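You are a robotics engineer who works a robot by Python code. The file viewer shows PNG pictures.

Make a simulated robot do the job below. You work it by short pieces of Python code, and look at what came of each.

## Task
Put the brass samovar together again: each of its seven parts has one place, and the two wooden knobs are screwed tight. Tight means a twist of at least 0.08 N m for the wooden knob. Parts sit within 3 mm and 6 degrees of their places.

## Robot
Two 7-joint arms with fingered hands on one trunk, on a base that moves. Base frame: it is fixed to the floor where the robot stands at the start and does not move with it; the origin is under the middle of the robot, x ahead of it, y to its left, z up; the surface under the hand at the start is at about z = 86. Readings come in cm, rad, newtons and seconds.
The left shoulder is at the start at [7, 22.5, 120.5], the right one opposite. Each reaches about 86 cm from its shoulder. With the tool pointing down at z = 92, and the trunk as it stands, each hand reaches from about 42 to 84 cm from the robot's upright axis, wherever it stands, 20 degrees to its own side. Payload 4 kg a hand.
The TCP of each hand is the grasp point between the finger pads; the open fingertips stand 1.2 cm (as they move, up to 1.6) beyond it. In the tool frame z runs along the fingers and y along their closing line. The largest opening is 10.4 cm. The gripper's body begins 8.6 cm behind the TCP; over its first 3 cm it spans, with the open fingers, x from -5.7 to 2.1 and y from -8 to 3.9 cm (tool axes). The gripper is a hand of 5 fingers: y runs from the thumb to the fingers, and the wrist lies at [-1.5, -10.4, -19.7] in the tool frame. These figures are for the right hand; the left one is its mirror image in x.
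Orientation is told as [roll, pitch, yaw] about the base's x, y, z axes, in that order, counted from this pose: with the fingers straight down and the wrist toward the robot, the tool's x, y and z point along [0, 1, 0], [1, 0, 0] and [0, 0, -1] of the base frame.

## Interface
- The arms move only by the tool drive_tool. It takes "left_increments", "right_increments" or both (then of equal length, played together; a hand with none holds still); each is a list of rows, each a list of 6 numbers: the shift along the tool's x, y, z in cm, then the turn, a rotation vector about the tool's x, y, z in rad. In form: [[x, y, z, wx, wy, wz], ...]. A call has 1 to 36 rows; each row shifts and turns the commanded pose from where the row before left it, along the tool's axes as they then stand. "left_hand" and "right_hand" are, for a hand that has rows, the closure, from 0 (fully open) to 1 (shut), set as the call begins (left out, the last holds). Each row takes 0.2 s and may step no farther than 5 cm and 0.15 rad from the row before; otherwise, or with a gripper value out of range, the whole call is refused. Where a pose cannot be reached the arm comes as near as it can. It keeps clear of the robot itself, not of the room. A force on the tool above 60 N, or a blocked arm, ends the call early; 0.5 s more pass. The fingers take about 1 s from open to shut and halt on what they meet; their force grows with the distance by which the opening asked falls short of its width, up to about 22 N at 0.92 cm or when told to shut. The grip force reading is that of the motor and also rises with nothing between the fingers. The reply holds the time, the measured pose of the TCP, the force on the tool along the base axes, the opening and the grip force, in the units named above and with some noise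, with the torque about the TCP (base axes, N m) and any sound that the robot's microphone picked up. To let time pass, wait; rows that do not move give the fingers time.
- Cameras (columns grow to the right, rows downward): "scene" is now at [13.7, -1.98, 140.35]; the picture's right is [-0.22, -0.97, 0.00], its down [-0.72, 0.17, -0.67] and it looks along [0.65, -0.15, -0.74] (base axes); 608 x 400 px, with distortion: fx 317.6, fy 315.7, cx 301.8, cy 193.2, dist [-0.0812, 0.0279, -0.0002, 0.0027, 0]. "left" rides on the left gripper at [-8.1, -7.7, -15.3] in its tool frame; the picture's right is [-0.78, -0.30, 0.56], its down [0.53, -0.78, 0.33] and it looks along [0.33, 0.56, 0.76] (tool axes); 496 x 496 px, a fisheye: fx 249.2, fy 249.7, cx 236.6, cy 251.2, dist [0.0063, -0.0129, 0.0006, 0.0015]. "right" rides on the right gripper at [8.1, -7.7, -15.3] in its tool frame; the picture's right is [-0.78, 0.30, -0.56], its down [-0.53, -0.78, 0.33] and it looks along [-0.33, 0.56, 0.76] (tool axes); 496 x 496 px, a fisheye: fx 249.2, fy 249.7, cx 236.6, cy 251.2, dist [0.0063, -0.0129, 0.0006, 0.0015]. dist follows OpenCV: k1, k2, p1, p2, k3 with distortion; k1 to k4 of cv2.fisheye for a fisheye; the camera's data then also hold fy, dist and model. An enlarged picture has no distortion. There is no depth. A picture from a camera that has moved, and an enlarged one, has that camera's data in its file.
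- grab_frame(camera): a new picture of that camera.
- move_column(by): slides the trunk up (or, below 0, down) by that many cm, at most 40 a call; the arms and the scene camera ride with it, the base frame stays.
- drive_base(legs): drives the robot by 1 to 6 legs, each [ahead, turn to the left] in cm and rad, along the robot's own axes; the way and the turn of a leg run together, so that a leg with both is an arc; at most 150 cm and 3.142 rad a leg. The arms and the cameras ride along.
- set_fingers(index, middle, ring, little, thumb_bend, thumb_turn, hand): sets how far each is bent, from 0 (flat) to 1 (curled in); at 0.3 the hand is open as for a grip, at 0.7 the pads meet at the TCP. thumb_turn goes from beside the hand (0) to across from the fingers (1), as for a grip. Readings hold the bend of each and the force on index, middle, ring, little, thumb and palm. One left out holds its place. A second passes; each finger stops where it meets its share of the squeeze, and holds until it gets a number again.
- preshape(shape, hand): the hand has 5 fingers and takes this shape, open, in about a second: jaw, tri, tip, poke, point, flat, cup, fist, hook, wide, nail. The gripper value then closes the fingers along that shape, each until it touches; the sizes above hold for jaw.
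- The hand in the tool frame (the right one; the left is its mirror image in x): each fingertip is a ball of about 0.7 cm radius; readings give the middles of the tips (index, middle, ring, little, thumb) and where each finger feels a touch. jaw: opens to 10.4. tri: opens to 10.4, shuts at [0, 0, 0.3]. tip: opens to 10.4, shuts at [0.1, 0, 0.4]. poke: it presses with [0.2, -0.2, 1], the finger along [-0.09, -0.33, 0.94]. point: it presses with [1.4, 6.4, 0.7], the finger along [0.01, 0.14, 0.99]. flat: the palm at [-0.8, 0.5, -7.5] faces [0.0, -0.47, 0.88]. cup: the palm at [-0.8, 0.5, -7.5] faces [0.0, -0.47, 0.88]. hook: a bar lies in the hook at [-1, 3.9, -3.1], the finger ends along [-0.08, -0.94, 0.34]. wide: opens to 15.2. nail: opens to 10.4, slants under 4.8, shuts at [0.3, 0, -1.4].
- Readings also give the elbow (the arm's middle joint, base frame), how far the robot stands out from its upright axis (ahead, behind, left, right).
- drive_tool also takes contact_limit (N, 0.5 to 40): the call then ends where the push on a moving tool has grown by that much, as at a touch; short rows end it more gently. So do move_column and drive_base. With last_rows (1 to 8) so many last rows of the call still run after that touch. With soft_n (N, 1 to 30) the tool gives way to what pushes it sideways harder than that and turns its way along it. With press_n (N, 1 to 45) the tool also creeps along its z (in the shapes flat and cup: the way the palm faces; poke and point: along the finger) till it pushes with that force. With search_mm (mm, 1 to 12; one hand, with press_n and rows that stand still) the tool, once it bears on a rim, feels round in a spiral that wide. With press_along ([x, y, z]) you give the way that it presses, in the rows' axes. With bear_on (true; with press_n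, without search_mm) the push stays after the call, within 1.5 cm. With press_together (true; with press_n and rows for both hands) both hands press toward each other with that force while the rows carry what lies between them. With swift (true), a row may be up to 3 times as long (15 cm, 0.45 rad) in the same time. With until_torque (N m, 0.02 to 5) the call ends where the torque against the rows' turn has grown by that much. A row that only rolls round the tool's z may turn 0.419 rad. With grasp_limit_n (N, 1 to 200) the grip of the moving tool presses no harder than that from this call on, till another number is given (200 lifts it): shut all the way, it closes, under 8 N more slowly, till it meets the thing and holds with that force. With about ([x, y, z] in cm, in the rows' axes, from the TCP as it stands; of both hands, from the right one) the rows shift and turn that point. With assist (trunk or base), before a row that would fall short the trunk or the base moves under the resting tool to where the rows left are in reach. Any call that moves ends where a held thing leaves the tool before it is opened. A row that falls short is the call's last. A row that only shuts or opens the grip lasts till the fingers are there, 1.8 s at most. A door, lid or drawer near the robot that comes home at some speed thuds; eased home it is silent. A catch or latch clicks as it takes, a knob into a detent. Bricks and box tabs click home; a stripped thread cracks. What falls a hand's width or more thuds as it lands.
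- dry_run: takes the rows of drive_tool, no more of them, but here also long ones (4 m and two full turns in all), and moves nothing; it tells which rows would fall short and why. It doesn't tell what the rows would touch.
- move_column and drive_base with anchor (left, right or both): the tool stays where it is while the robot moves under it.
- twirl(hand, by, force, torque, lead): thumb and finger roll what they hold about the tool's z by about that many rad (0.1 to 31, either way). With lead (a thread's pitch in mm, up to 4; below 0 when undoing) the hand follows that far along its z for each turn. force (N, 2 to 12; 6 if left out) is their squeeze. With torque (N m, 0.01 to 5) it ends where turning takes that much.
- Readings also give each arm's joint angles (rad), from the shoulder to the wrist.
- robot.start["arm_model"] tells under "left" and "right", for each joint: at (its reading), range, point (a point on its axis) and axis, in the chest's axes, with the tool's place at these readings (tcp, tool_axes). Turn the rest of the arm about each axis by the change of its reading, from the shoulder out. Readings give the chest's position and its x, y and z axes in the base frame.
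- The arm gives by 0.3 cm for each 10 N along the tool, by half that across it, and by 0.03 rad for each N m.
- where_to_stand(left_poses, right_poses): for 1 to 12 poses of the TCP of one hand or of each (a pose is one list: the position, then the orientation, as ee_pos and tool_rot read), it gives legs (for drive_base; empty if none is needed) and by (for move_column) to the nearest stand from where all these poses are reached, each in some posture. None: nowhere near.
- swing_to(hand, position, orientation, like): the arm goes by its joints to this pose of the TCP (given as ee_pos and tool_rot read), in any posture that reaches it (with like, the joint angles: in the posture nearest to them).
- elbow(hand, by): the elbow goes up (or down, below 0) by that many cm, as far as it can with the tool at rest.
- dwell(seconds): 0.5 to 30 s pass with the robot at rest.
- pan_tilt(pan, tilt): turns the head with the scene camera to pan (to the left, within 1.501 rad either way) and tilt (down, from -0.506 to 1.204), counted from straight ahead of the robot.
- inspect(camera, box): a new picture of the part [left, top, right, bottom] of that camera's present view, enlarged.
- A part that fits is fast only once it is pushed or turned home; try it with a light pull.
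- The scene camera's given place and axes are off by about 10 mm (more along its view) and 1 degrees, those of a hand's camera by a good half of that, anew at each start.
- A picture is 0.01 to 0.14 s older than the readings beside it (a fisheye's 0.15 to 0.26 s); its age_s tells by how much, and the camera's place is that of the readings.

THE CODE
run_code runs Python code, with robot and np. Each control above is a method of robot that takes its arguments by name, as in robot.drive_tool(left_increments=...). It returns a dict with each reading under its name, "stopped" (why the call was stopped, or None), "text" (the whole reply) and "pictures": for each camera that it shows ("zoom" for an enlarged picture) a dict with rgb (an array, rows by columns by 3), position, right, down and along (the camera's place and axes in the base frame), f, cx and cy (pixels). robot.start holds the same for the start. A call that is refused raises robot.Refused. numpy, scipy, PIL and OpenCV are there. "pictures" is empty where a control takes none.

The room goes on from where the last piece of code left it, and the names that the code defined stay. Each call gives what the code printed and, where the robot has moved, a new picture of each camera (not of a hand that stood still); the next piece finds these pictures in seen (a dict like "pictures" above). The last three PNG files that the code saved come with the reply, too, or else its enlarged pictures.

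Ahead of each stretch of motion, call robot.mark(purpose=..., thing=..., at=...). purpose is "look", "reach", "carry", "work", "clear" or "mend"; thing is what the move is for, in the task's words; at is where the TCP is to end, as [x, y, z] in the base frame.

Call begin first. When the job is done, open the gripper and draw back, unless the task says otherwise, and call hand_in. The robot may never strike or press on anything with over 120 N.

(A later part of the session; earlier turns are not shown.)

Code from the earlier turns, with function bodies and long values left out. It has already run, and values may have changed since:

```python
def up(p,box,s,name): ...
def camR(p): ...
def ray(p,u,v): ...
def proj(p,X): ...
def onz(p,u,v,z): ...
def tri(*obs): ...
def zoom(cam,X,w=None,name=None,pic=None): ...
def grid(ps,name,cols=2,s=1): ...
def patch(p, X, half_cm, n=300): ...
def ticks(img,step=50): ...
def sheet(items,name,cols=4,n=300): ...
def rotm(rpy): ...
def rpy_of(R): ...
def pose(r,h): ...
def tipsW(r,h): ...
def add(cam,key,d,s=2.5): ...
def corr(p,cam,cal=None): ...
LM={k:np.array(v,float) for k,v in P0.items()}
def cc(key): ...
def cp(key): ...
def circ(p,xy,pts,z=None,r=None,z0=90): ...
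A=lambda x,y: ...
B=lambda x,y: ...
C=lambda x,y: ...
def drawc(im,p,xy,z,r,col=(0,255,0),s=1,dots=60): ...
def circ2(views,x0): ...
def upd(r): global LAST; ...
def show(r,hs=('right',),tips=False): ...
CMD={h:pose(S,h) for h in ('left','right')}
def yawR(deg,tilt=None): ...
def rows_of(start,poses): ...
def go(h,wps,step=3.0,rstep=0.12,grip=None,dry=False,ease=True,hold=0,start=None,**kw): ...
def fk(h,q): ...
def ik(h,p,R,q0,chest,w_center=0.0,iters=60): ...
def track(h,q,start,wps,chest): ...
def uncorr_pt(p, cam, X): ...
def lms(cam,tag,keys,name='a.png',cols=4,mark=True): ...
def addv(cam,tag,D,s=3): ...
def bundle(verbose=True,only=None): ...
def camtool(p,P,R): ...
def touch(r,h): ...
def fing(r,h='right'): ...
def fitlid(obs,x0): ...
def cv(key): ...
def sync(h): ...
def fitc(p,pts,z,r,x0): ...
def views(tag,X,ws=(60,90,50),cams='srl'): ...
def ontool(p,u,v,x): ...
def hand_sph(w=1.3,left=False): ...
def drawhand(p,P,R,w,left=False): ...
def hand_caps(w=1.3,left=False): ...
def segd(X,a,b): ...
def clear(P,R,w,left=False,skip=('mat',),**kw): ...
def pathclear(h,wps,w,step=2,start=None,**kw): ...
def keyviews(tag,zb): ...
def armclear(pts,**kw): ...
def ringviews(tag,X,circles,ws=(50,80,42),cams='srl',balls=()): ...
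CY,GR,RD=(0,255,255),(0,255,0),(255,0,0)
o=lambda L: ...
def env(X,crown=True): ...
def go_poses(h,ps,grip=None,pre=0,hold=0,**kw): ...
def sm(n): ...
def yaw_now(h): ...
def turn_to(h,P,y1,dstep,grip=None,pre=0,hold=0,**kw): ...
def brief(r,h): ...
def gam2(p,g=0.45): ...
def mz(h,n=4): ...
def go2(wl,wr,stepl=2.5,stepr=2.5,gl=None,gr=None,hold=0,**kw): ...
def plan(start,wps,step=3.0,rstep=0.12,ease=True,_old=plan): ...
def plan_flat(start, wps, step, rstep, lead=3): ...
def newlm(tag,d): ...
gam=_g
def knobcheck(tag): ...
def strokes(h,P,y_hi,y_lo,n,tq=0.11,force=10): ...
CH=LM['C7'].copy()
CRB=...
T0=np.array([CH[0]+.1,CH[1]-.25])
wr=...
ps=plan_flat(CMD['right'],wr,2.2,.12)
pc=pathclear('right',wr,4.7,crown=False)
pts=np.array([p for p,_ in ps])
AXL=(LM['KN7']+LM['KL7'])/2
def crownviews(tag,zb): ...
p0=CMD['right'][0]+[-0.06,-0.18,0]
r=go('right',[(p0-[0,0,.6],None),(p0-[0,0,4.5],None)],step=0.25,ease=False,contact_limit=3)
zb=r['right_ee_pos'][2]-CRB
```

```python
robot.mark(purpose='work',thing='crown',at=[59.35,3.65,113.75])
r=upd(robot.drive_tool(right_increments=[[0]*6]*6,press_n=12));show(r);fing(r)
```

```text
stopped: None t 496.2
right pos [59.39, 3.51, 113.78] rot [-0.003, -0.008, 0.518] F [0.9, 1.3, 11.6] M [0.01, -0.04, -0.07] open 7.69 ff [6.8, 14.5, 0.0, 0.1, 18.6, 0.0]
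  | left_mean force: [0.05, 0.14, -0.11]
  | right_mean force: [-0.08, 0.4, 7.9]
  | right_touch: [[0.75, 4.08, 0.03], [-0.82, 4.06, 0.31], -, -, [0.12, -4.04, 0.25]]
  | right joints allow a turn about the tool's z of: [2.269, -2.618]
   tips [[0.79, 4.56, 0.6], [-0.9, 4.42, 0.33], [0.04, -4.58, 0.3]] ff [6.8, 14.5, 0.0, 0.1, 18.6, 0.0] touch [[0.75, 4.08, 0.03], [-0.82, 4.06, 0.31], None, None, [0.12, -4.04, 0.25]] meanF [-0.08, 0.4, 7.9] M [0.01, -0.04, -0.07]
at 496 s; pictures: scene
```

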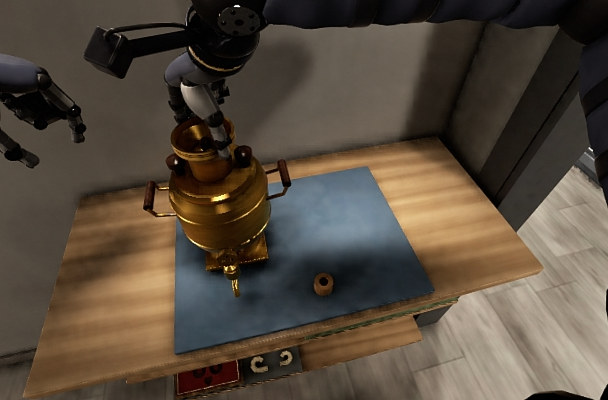

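```python
robot.mark(purpose='clear',thing='crown',at=[55,-20,117])
sync('right');CMD['right']=(CMD['right'][0]-[0,0,.4],yawR(30))
r=go_poses('right',[(CMD['right'][0]+[0,0,.4],yawR(30))],grip=0.0,hold=2);brief(r,'right')
CMD['right']=(np.array(r['right_ee_pos']),yawR(30))
wr=[(CMD['right'][0]+[0,0,4.5],None),([57.5,-8,119.5],None),([55,-20,115],yawR(45))]
r=go_poses('right',plan_flat(CMD['right'],wr,2.6,.12),hold=3);brief(r,'right')
ks=newlm('8',dict(KN=(LM['KN7'],2.4),KL=(LM['KL7'],2.4),VT=(LM['VT7'],1.8),CR=([59.2,3.88,114.55],5),CP=([59.2,3.88,113.4],2),KY=([48,3.8,102.7],2.5)))
lms('scene','s62',ks,'a.png',3);lms('left','l62',ks,'b.png',3);lms('right','r62',ks,'c.png',3)
```

```text
t 497.4 stop None | pos [59.41, 3.48, 113.33] yaw 30 F [0.0, 0.09, 0.66] Mz 0.02 ff 0.1 0.0 tips [0.84, 5.94, 0.31] [0.02, -6.03, 0.11] touch None None []
  t 501.2 stop None | pos [54.91, -19.9, 115.27] yaw 45 F [-0.07, -0.08, -0.08] Mz 0.02 ff 0.0 0.1 tips [0.84, 5.94, 0.31] [0.02, -6.03, 0.11] touch None None []
a.png cell 300 300
b.png cell 300 300
c.png cell 300 300
at 501 s; pictures: scene, right, a.png, b.png, c.png
```

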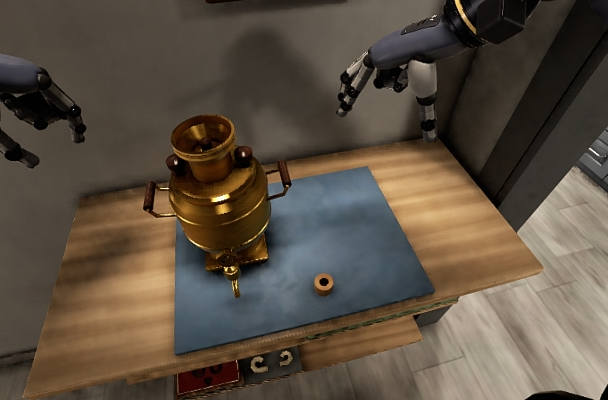

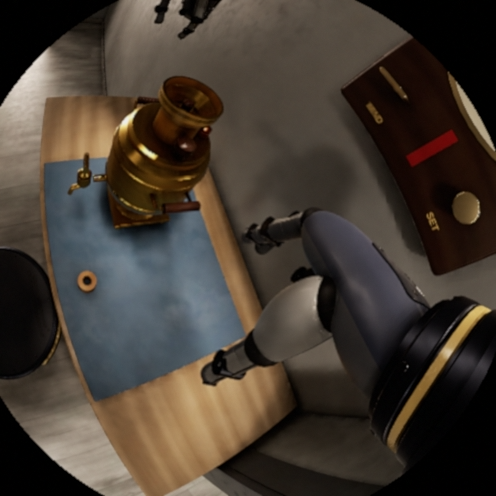

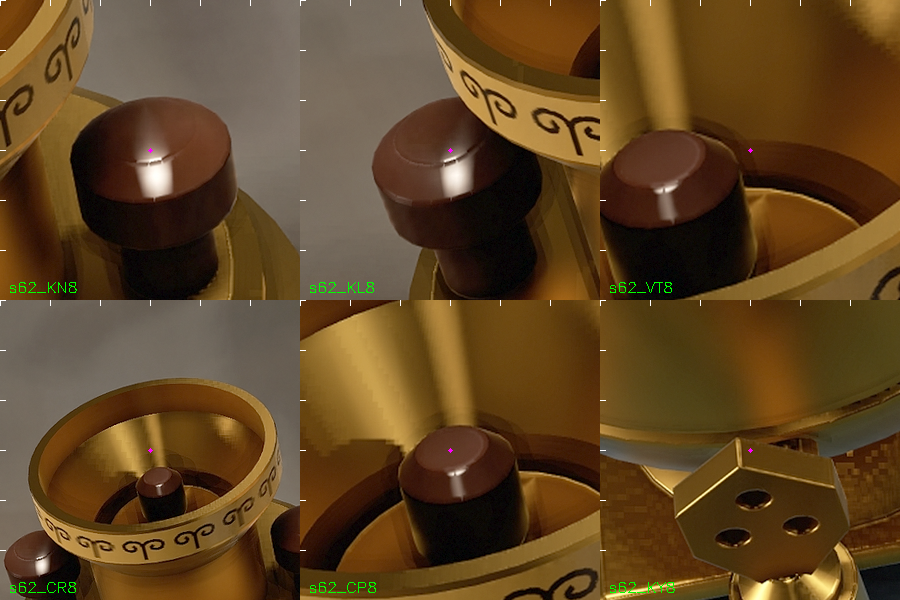

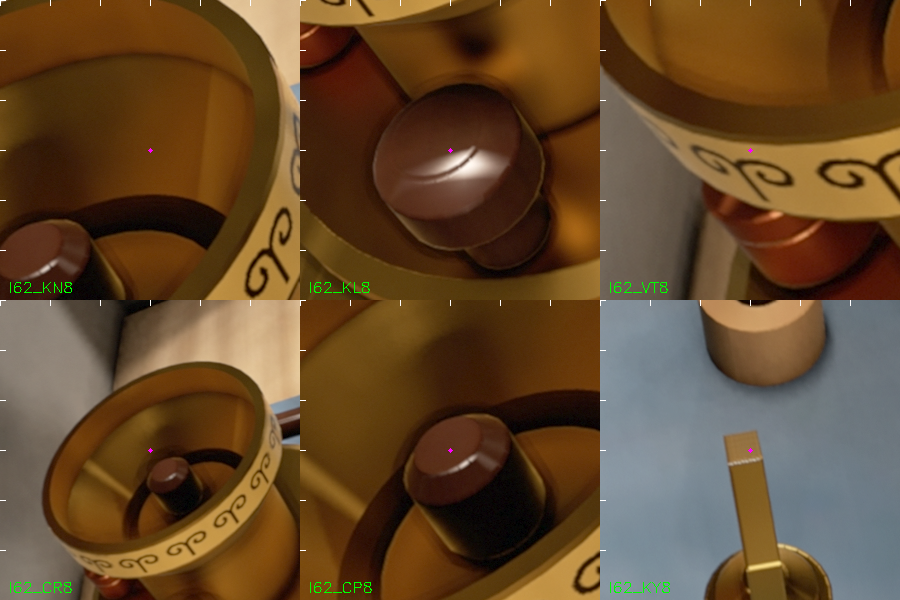

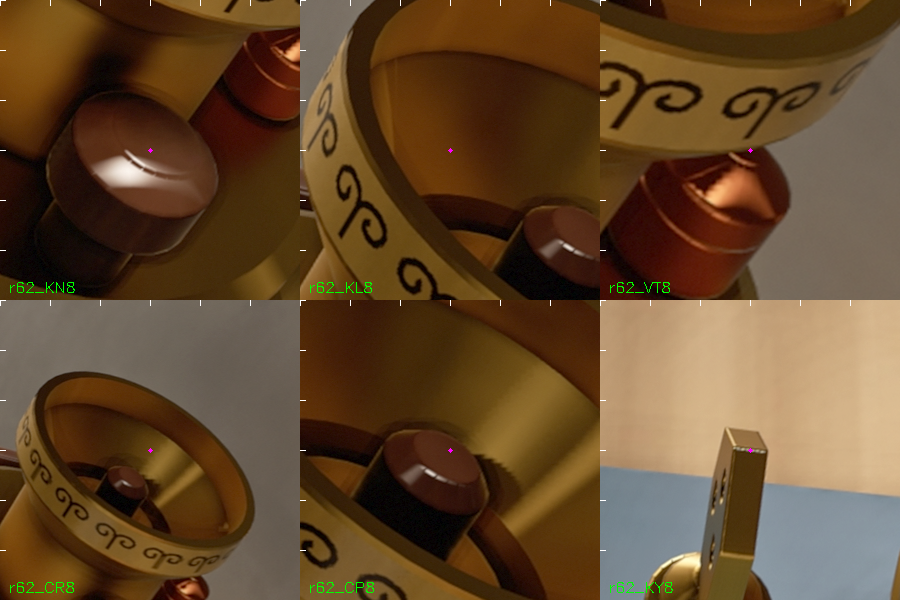

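```python
robot.mark(purpose='clear',thing='samovar',at=[55,25,117])
sync('left')
r=go('left',[([55,25,117],None)],step=1.5,grip=0.0,hold=3);show(r,('left','right'))
addv('scene','s62',dict(KN8=(151,149),KL8=(151,149),CR8=(152,157),CP8=(151,150),KY8=(139,155)),3)
addv('left','l62',dict(KL8=(148,152),CR8=(157,156),CP8=(149,149),KY8=(145,162)),3)
addv('right','r62',dict(KN8=(145,154),CR8=(146,159),CP8=(141,151),KY8=(149,150)),3)
bundle(only=['KN8','KL8','CR8','CP8','KY8','C7','VT7'])
ax=(LM['KN8']+LM['KL8'])/2
print('lid axis',ax,'lid yaw',np.degrees(np.arctan2(*(LM['KN8']-LM['KL8'])[1::-1]))+90,'body yaw',np.degrees(np.arctan2(*(LM['C7']-LM['KY8'])[1::-1])))
print('key rise',LM['KY8'][2]-LM['tap'][2],'in stand',LM['key'][2]-89.63)
p=zoom('scene',[57,3.8,104],230,'s63');q=zoom('right',[58,3.8,105],170,'r63');l=zoom('left',[58,3.8,106],150,'l63');st=zoom('scene',[46.5,-10.2,89],60,'s63b')
im=gam(st,.6).copy();drawc(im,cv('s63b'),LM['key'],89.63,1.6,CY,dots=30)
grid([gam(p,.6),gam(q,.6),gam(l,.6),im],'a.png',2)
```

```text
stopped: None t 502.9
left pos [55.2, 24.93, 117.05] rot [-0.002, -0.005, -0.961] F [0.0, -0.3, -0.3] M [-0.05, -0.01, 0.0] open 9.89 ff [0.1, 0.1, 0.0, 0.0, 0.0, 0.0]
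right pos [54.92, -19.91, 115.28] rot [-0.004, -0.005, 0.783] F [-0.3, 0.5, 0.0] M [-0.03, 0.01, -0.04] open 10.4 ff [0.1, 0.1, 0.0, 0.1, 0.1, 0.0]
  | left_mean force: [0.18, -0.54, 0.21]
  | right_mean force: [-0.19, -0.16, 0.12]
  | left joints allow a turn about the tool's z of: [2.618, -3.316]
rms 0.52
  big r38 VT4 [ 3.09 -0.8 ]
fix [-1.41 -0.88  0.08 -0.38  0.56 -0.07 -1.87 -0.3   0.11  0.59  0.76 -0.59  0.3   0.25 -1.12 -1.49 -0.12  0.29  0.49  0.33 -0.09 -0.05  0.03  0.14]
scene [-0.16  0.37  0.29] [-0.54 -0.4   0.62]
right [-0.06 -0.23 -0.27] [-0.14 -0.1   0.02]
left [-0.6  -0.1   0.42] [-0.1   0.16  0.36]
C7 [ 59.17   3.87 110.96] [0.08 0.07 0.06]
VT7 [ 64.     3.51 109.75] [0.08 0.05 0.07]
KN8 [ 58.86  -0.91 110.47] [0.11 0.08 0.12]
KL8 [ 59.5    8.66 110.49] [0.1  0.07 0.11]
CR8 [ 59.2    3.82 114.19] [0.11 0.1  0.12]
CP8 [ 59.16   3.86 113.39] [0.08 0.07 0.09]
KY8 [ 48.06   3.97 102.54] [0.07 0.07 0.12]
lid axis [ 59.18   3.88 110.48] lid yaw -3.807945784641376 body yaw -0.5151172006685162
key rise 4.481737822873711 in stand 4.593317197936926
a.png cell 608 496
at 503 s; pictures: scene, left, a.png
```

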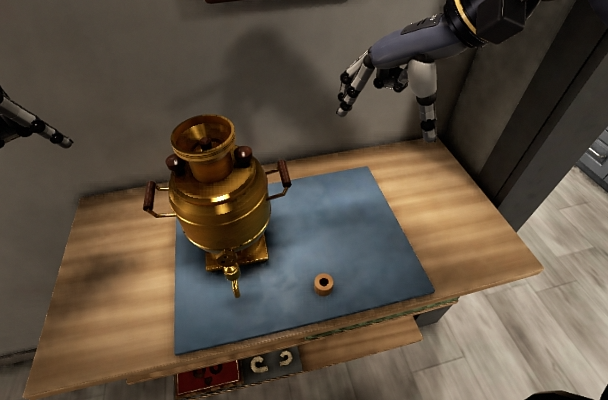

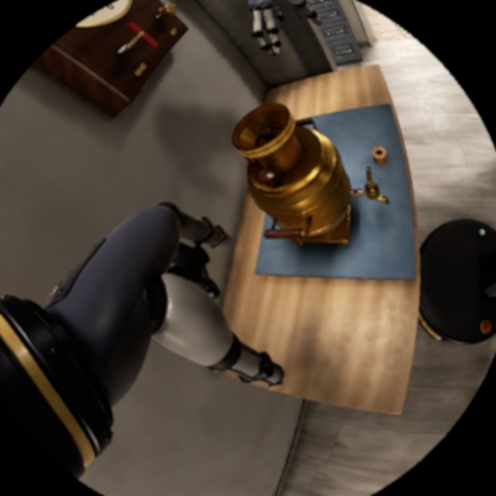

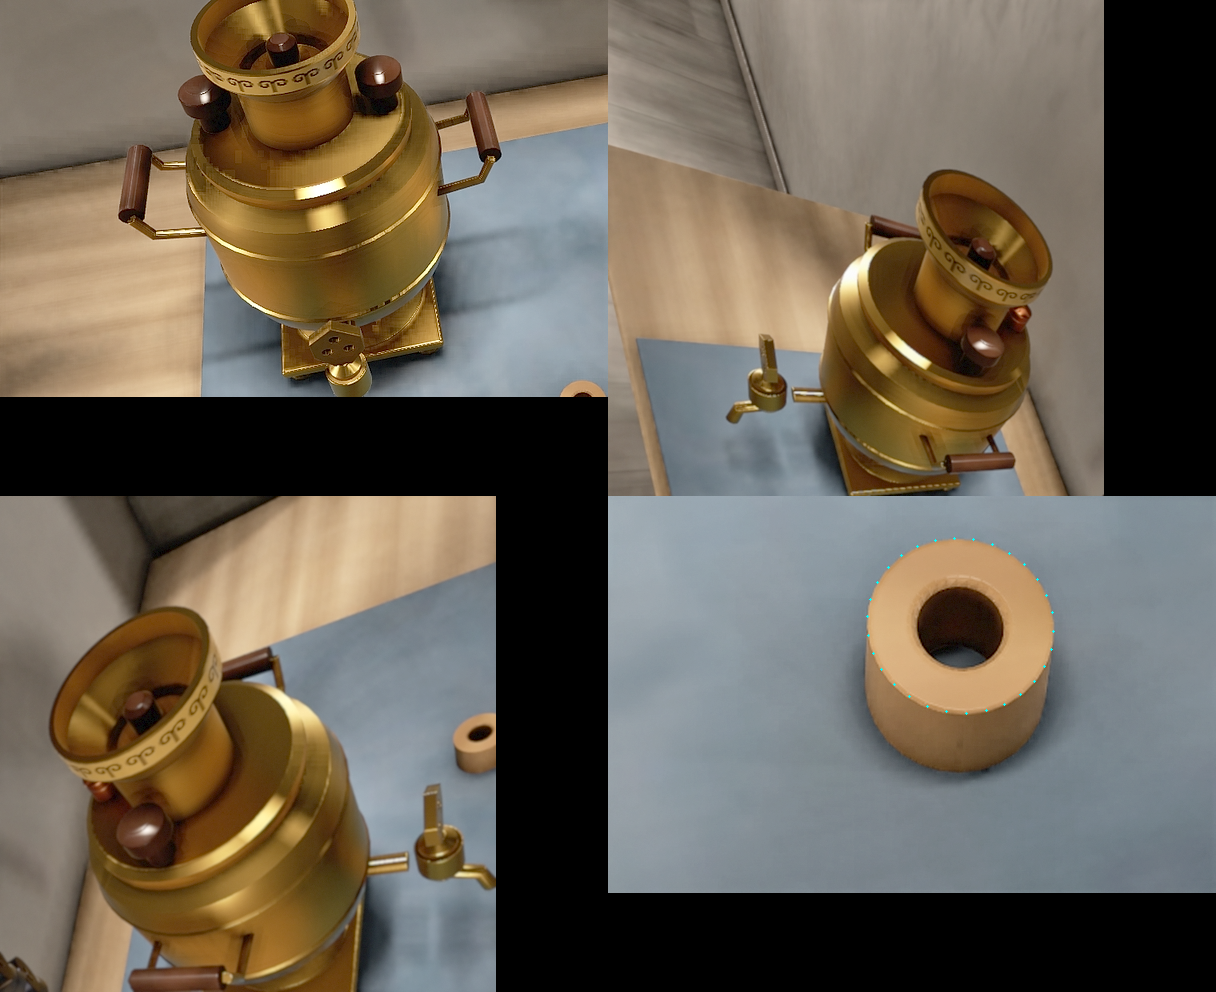

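Request:
hand_in()

```text
Handed in.
```

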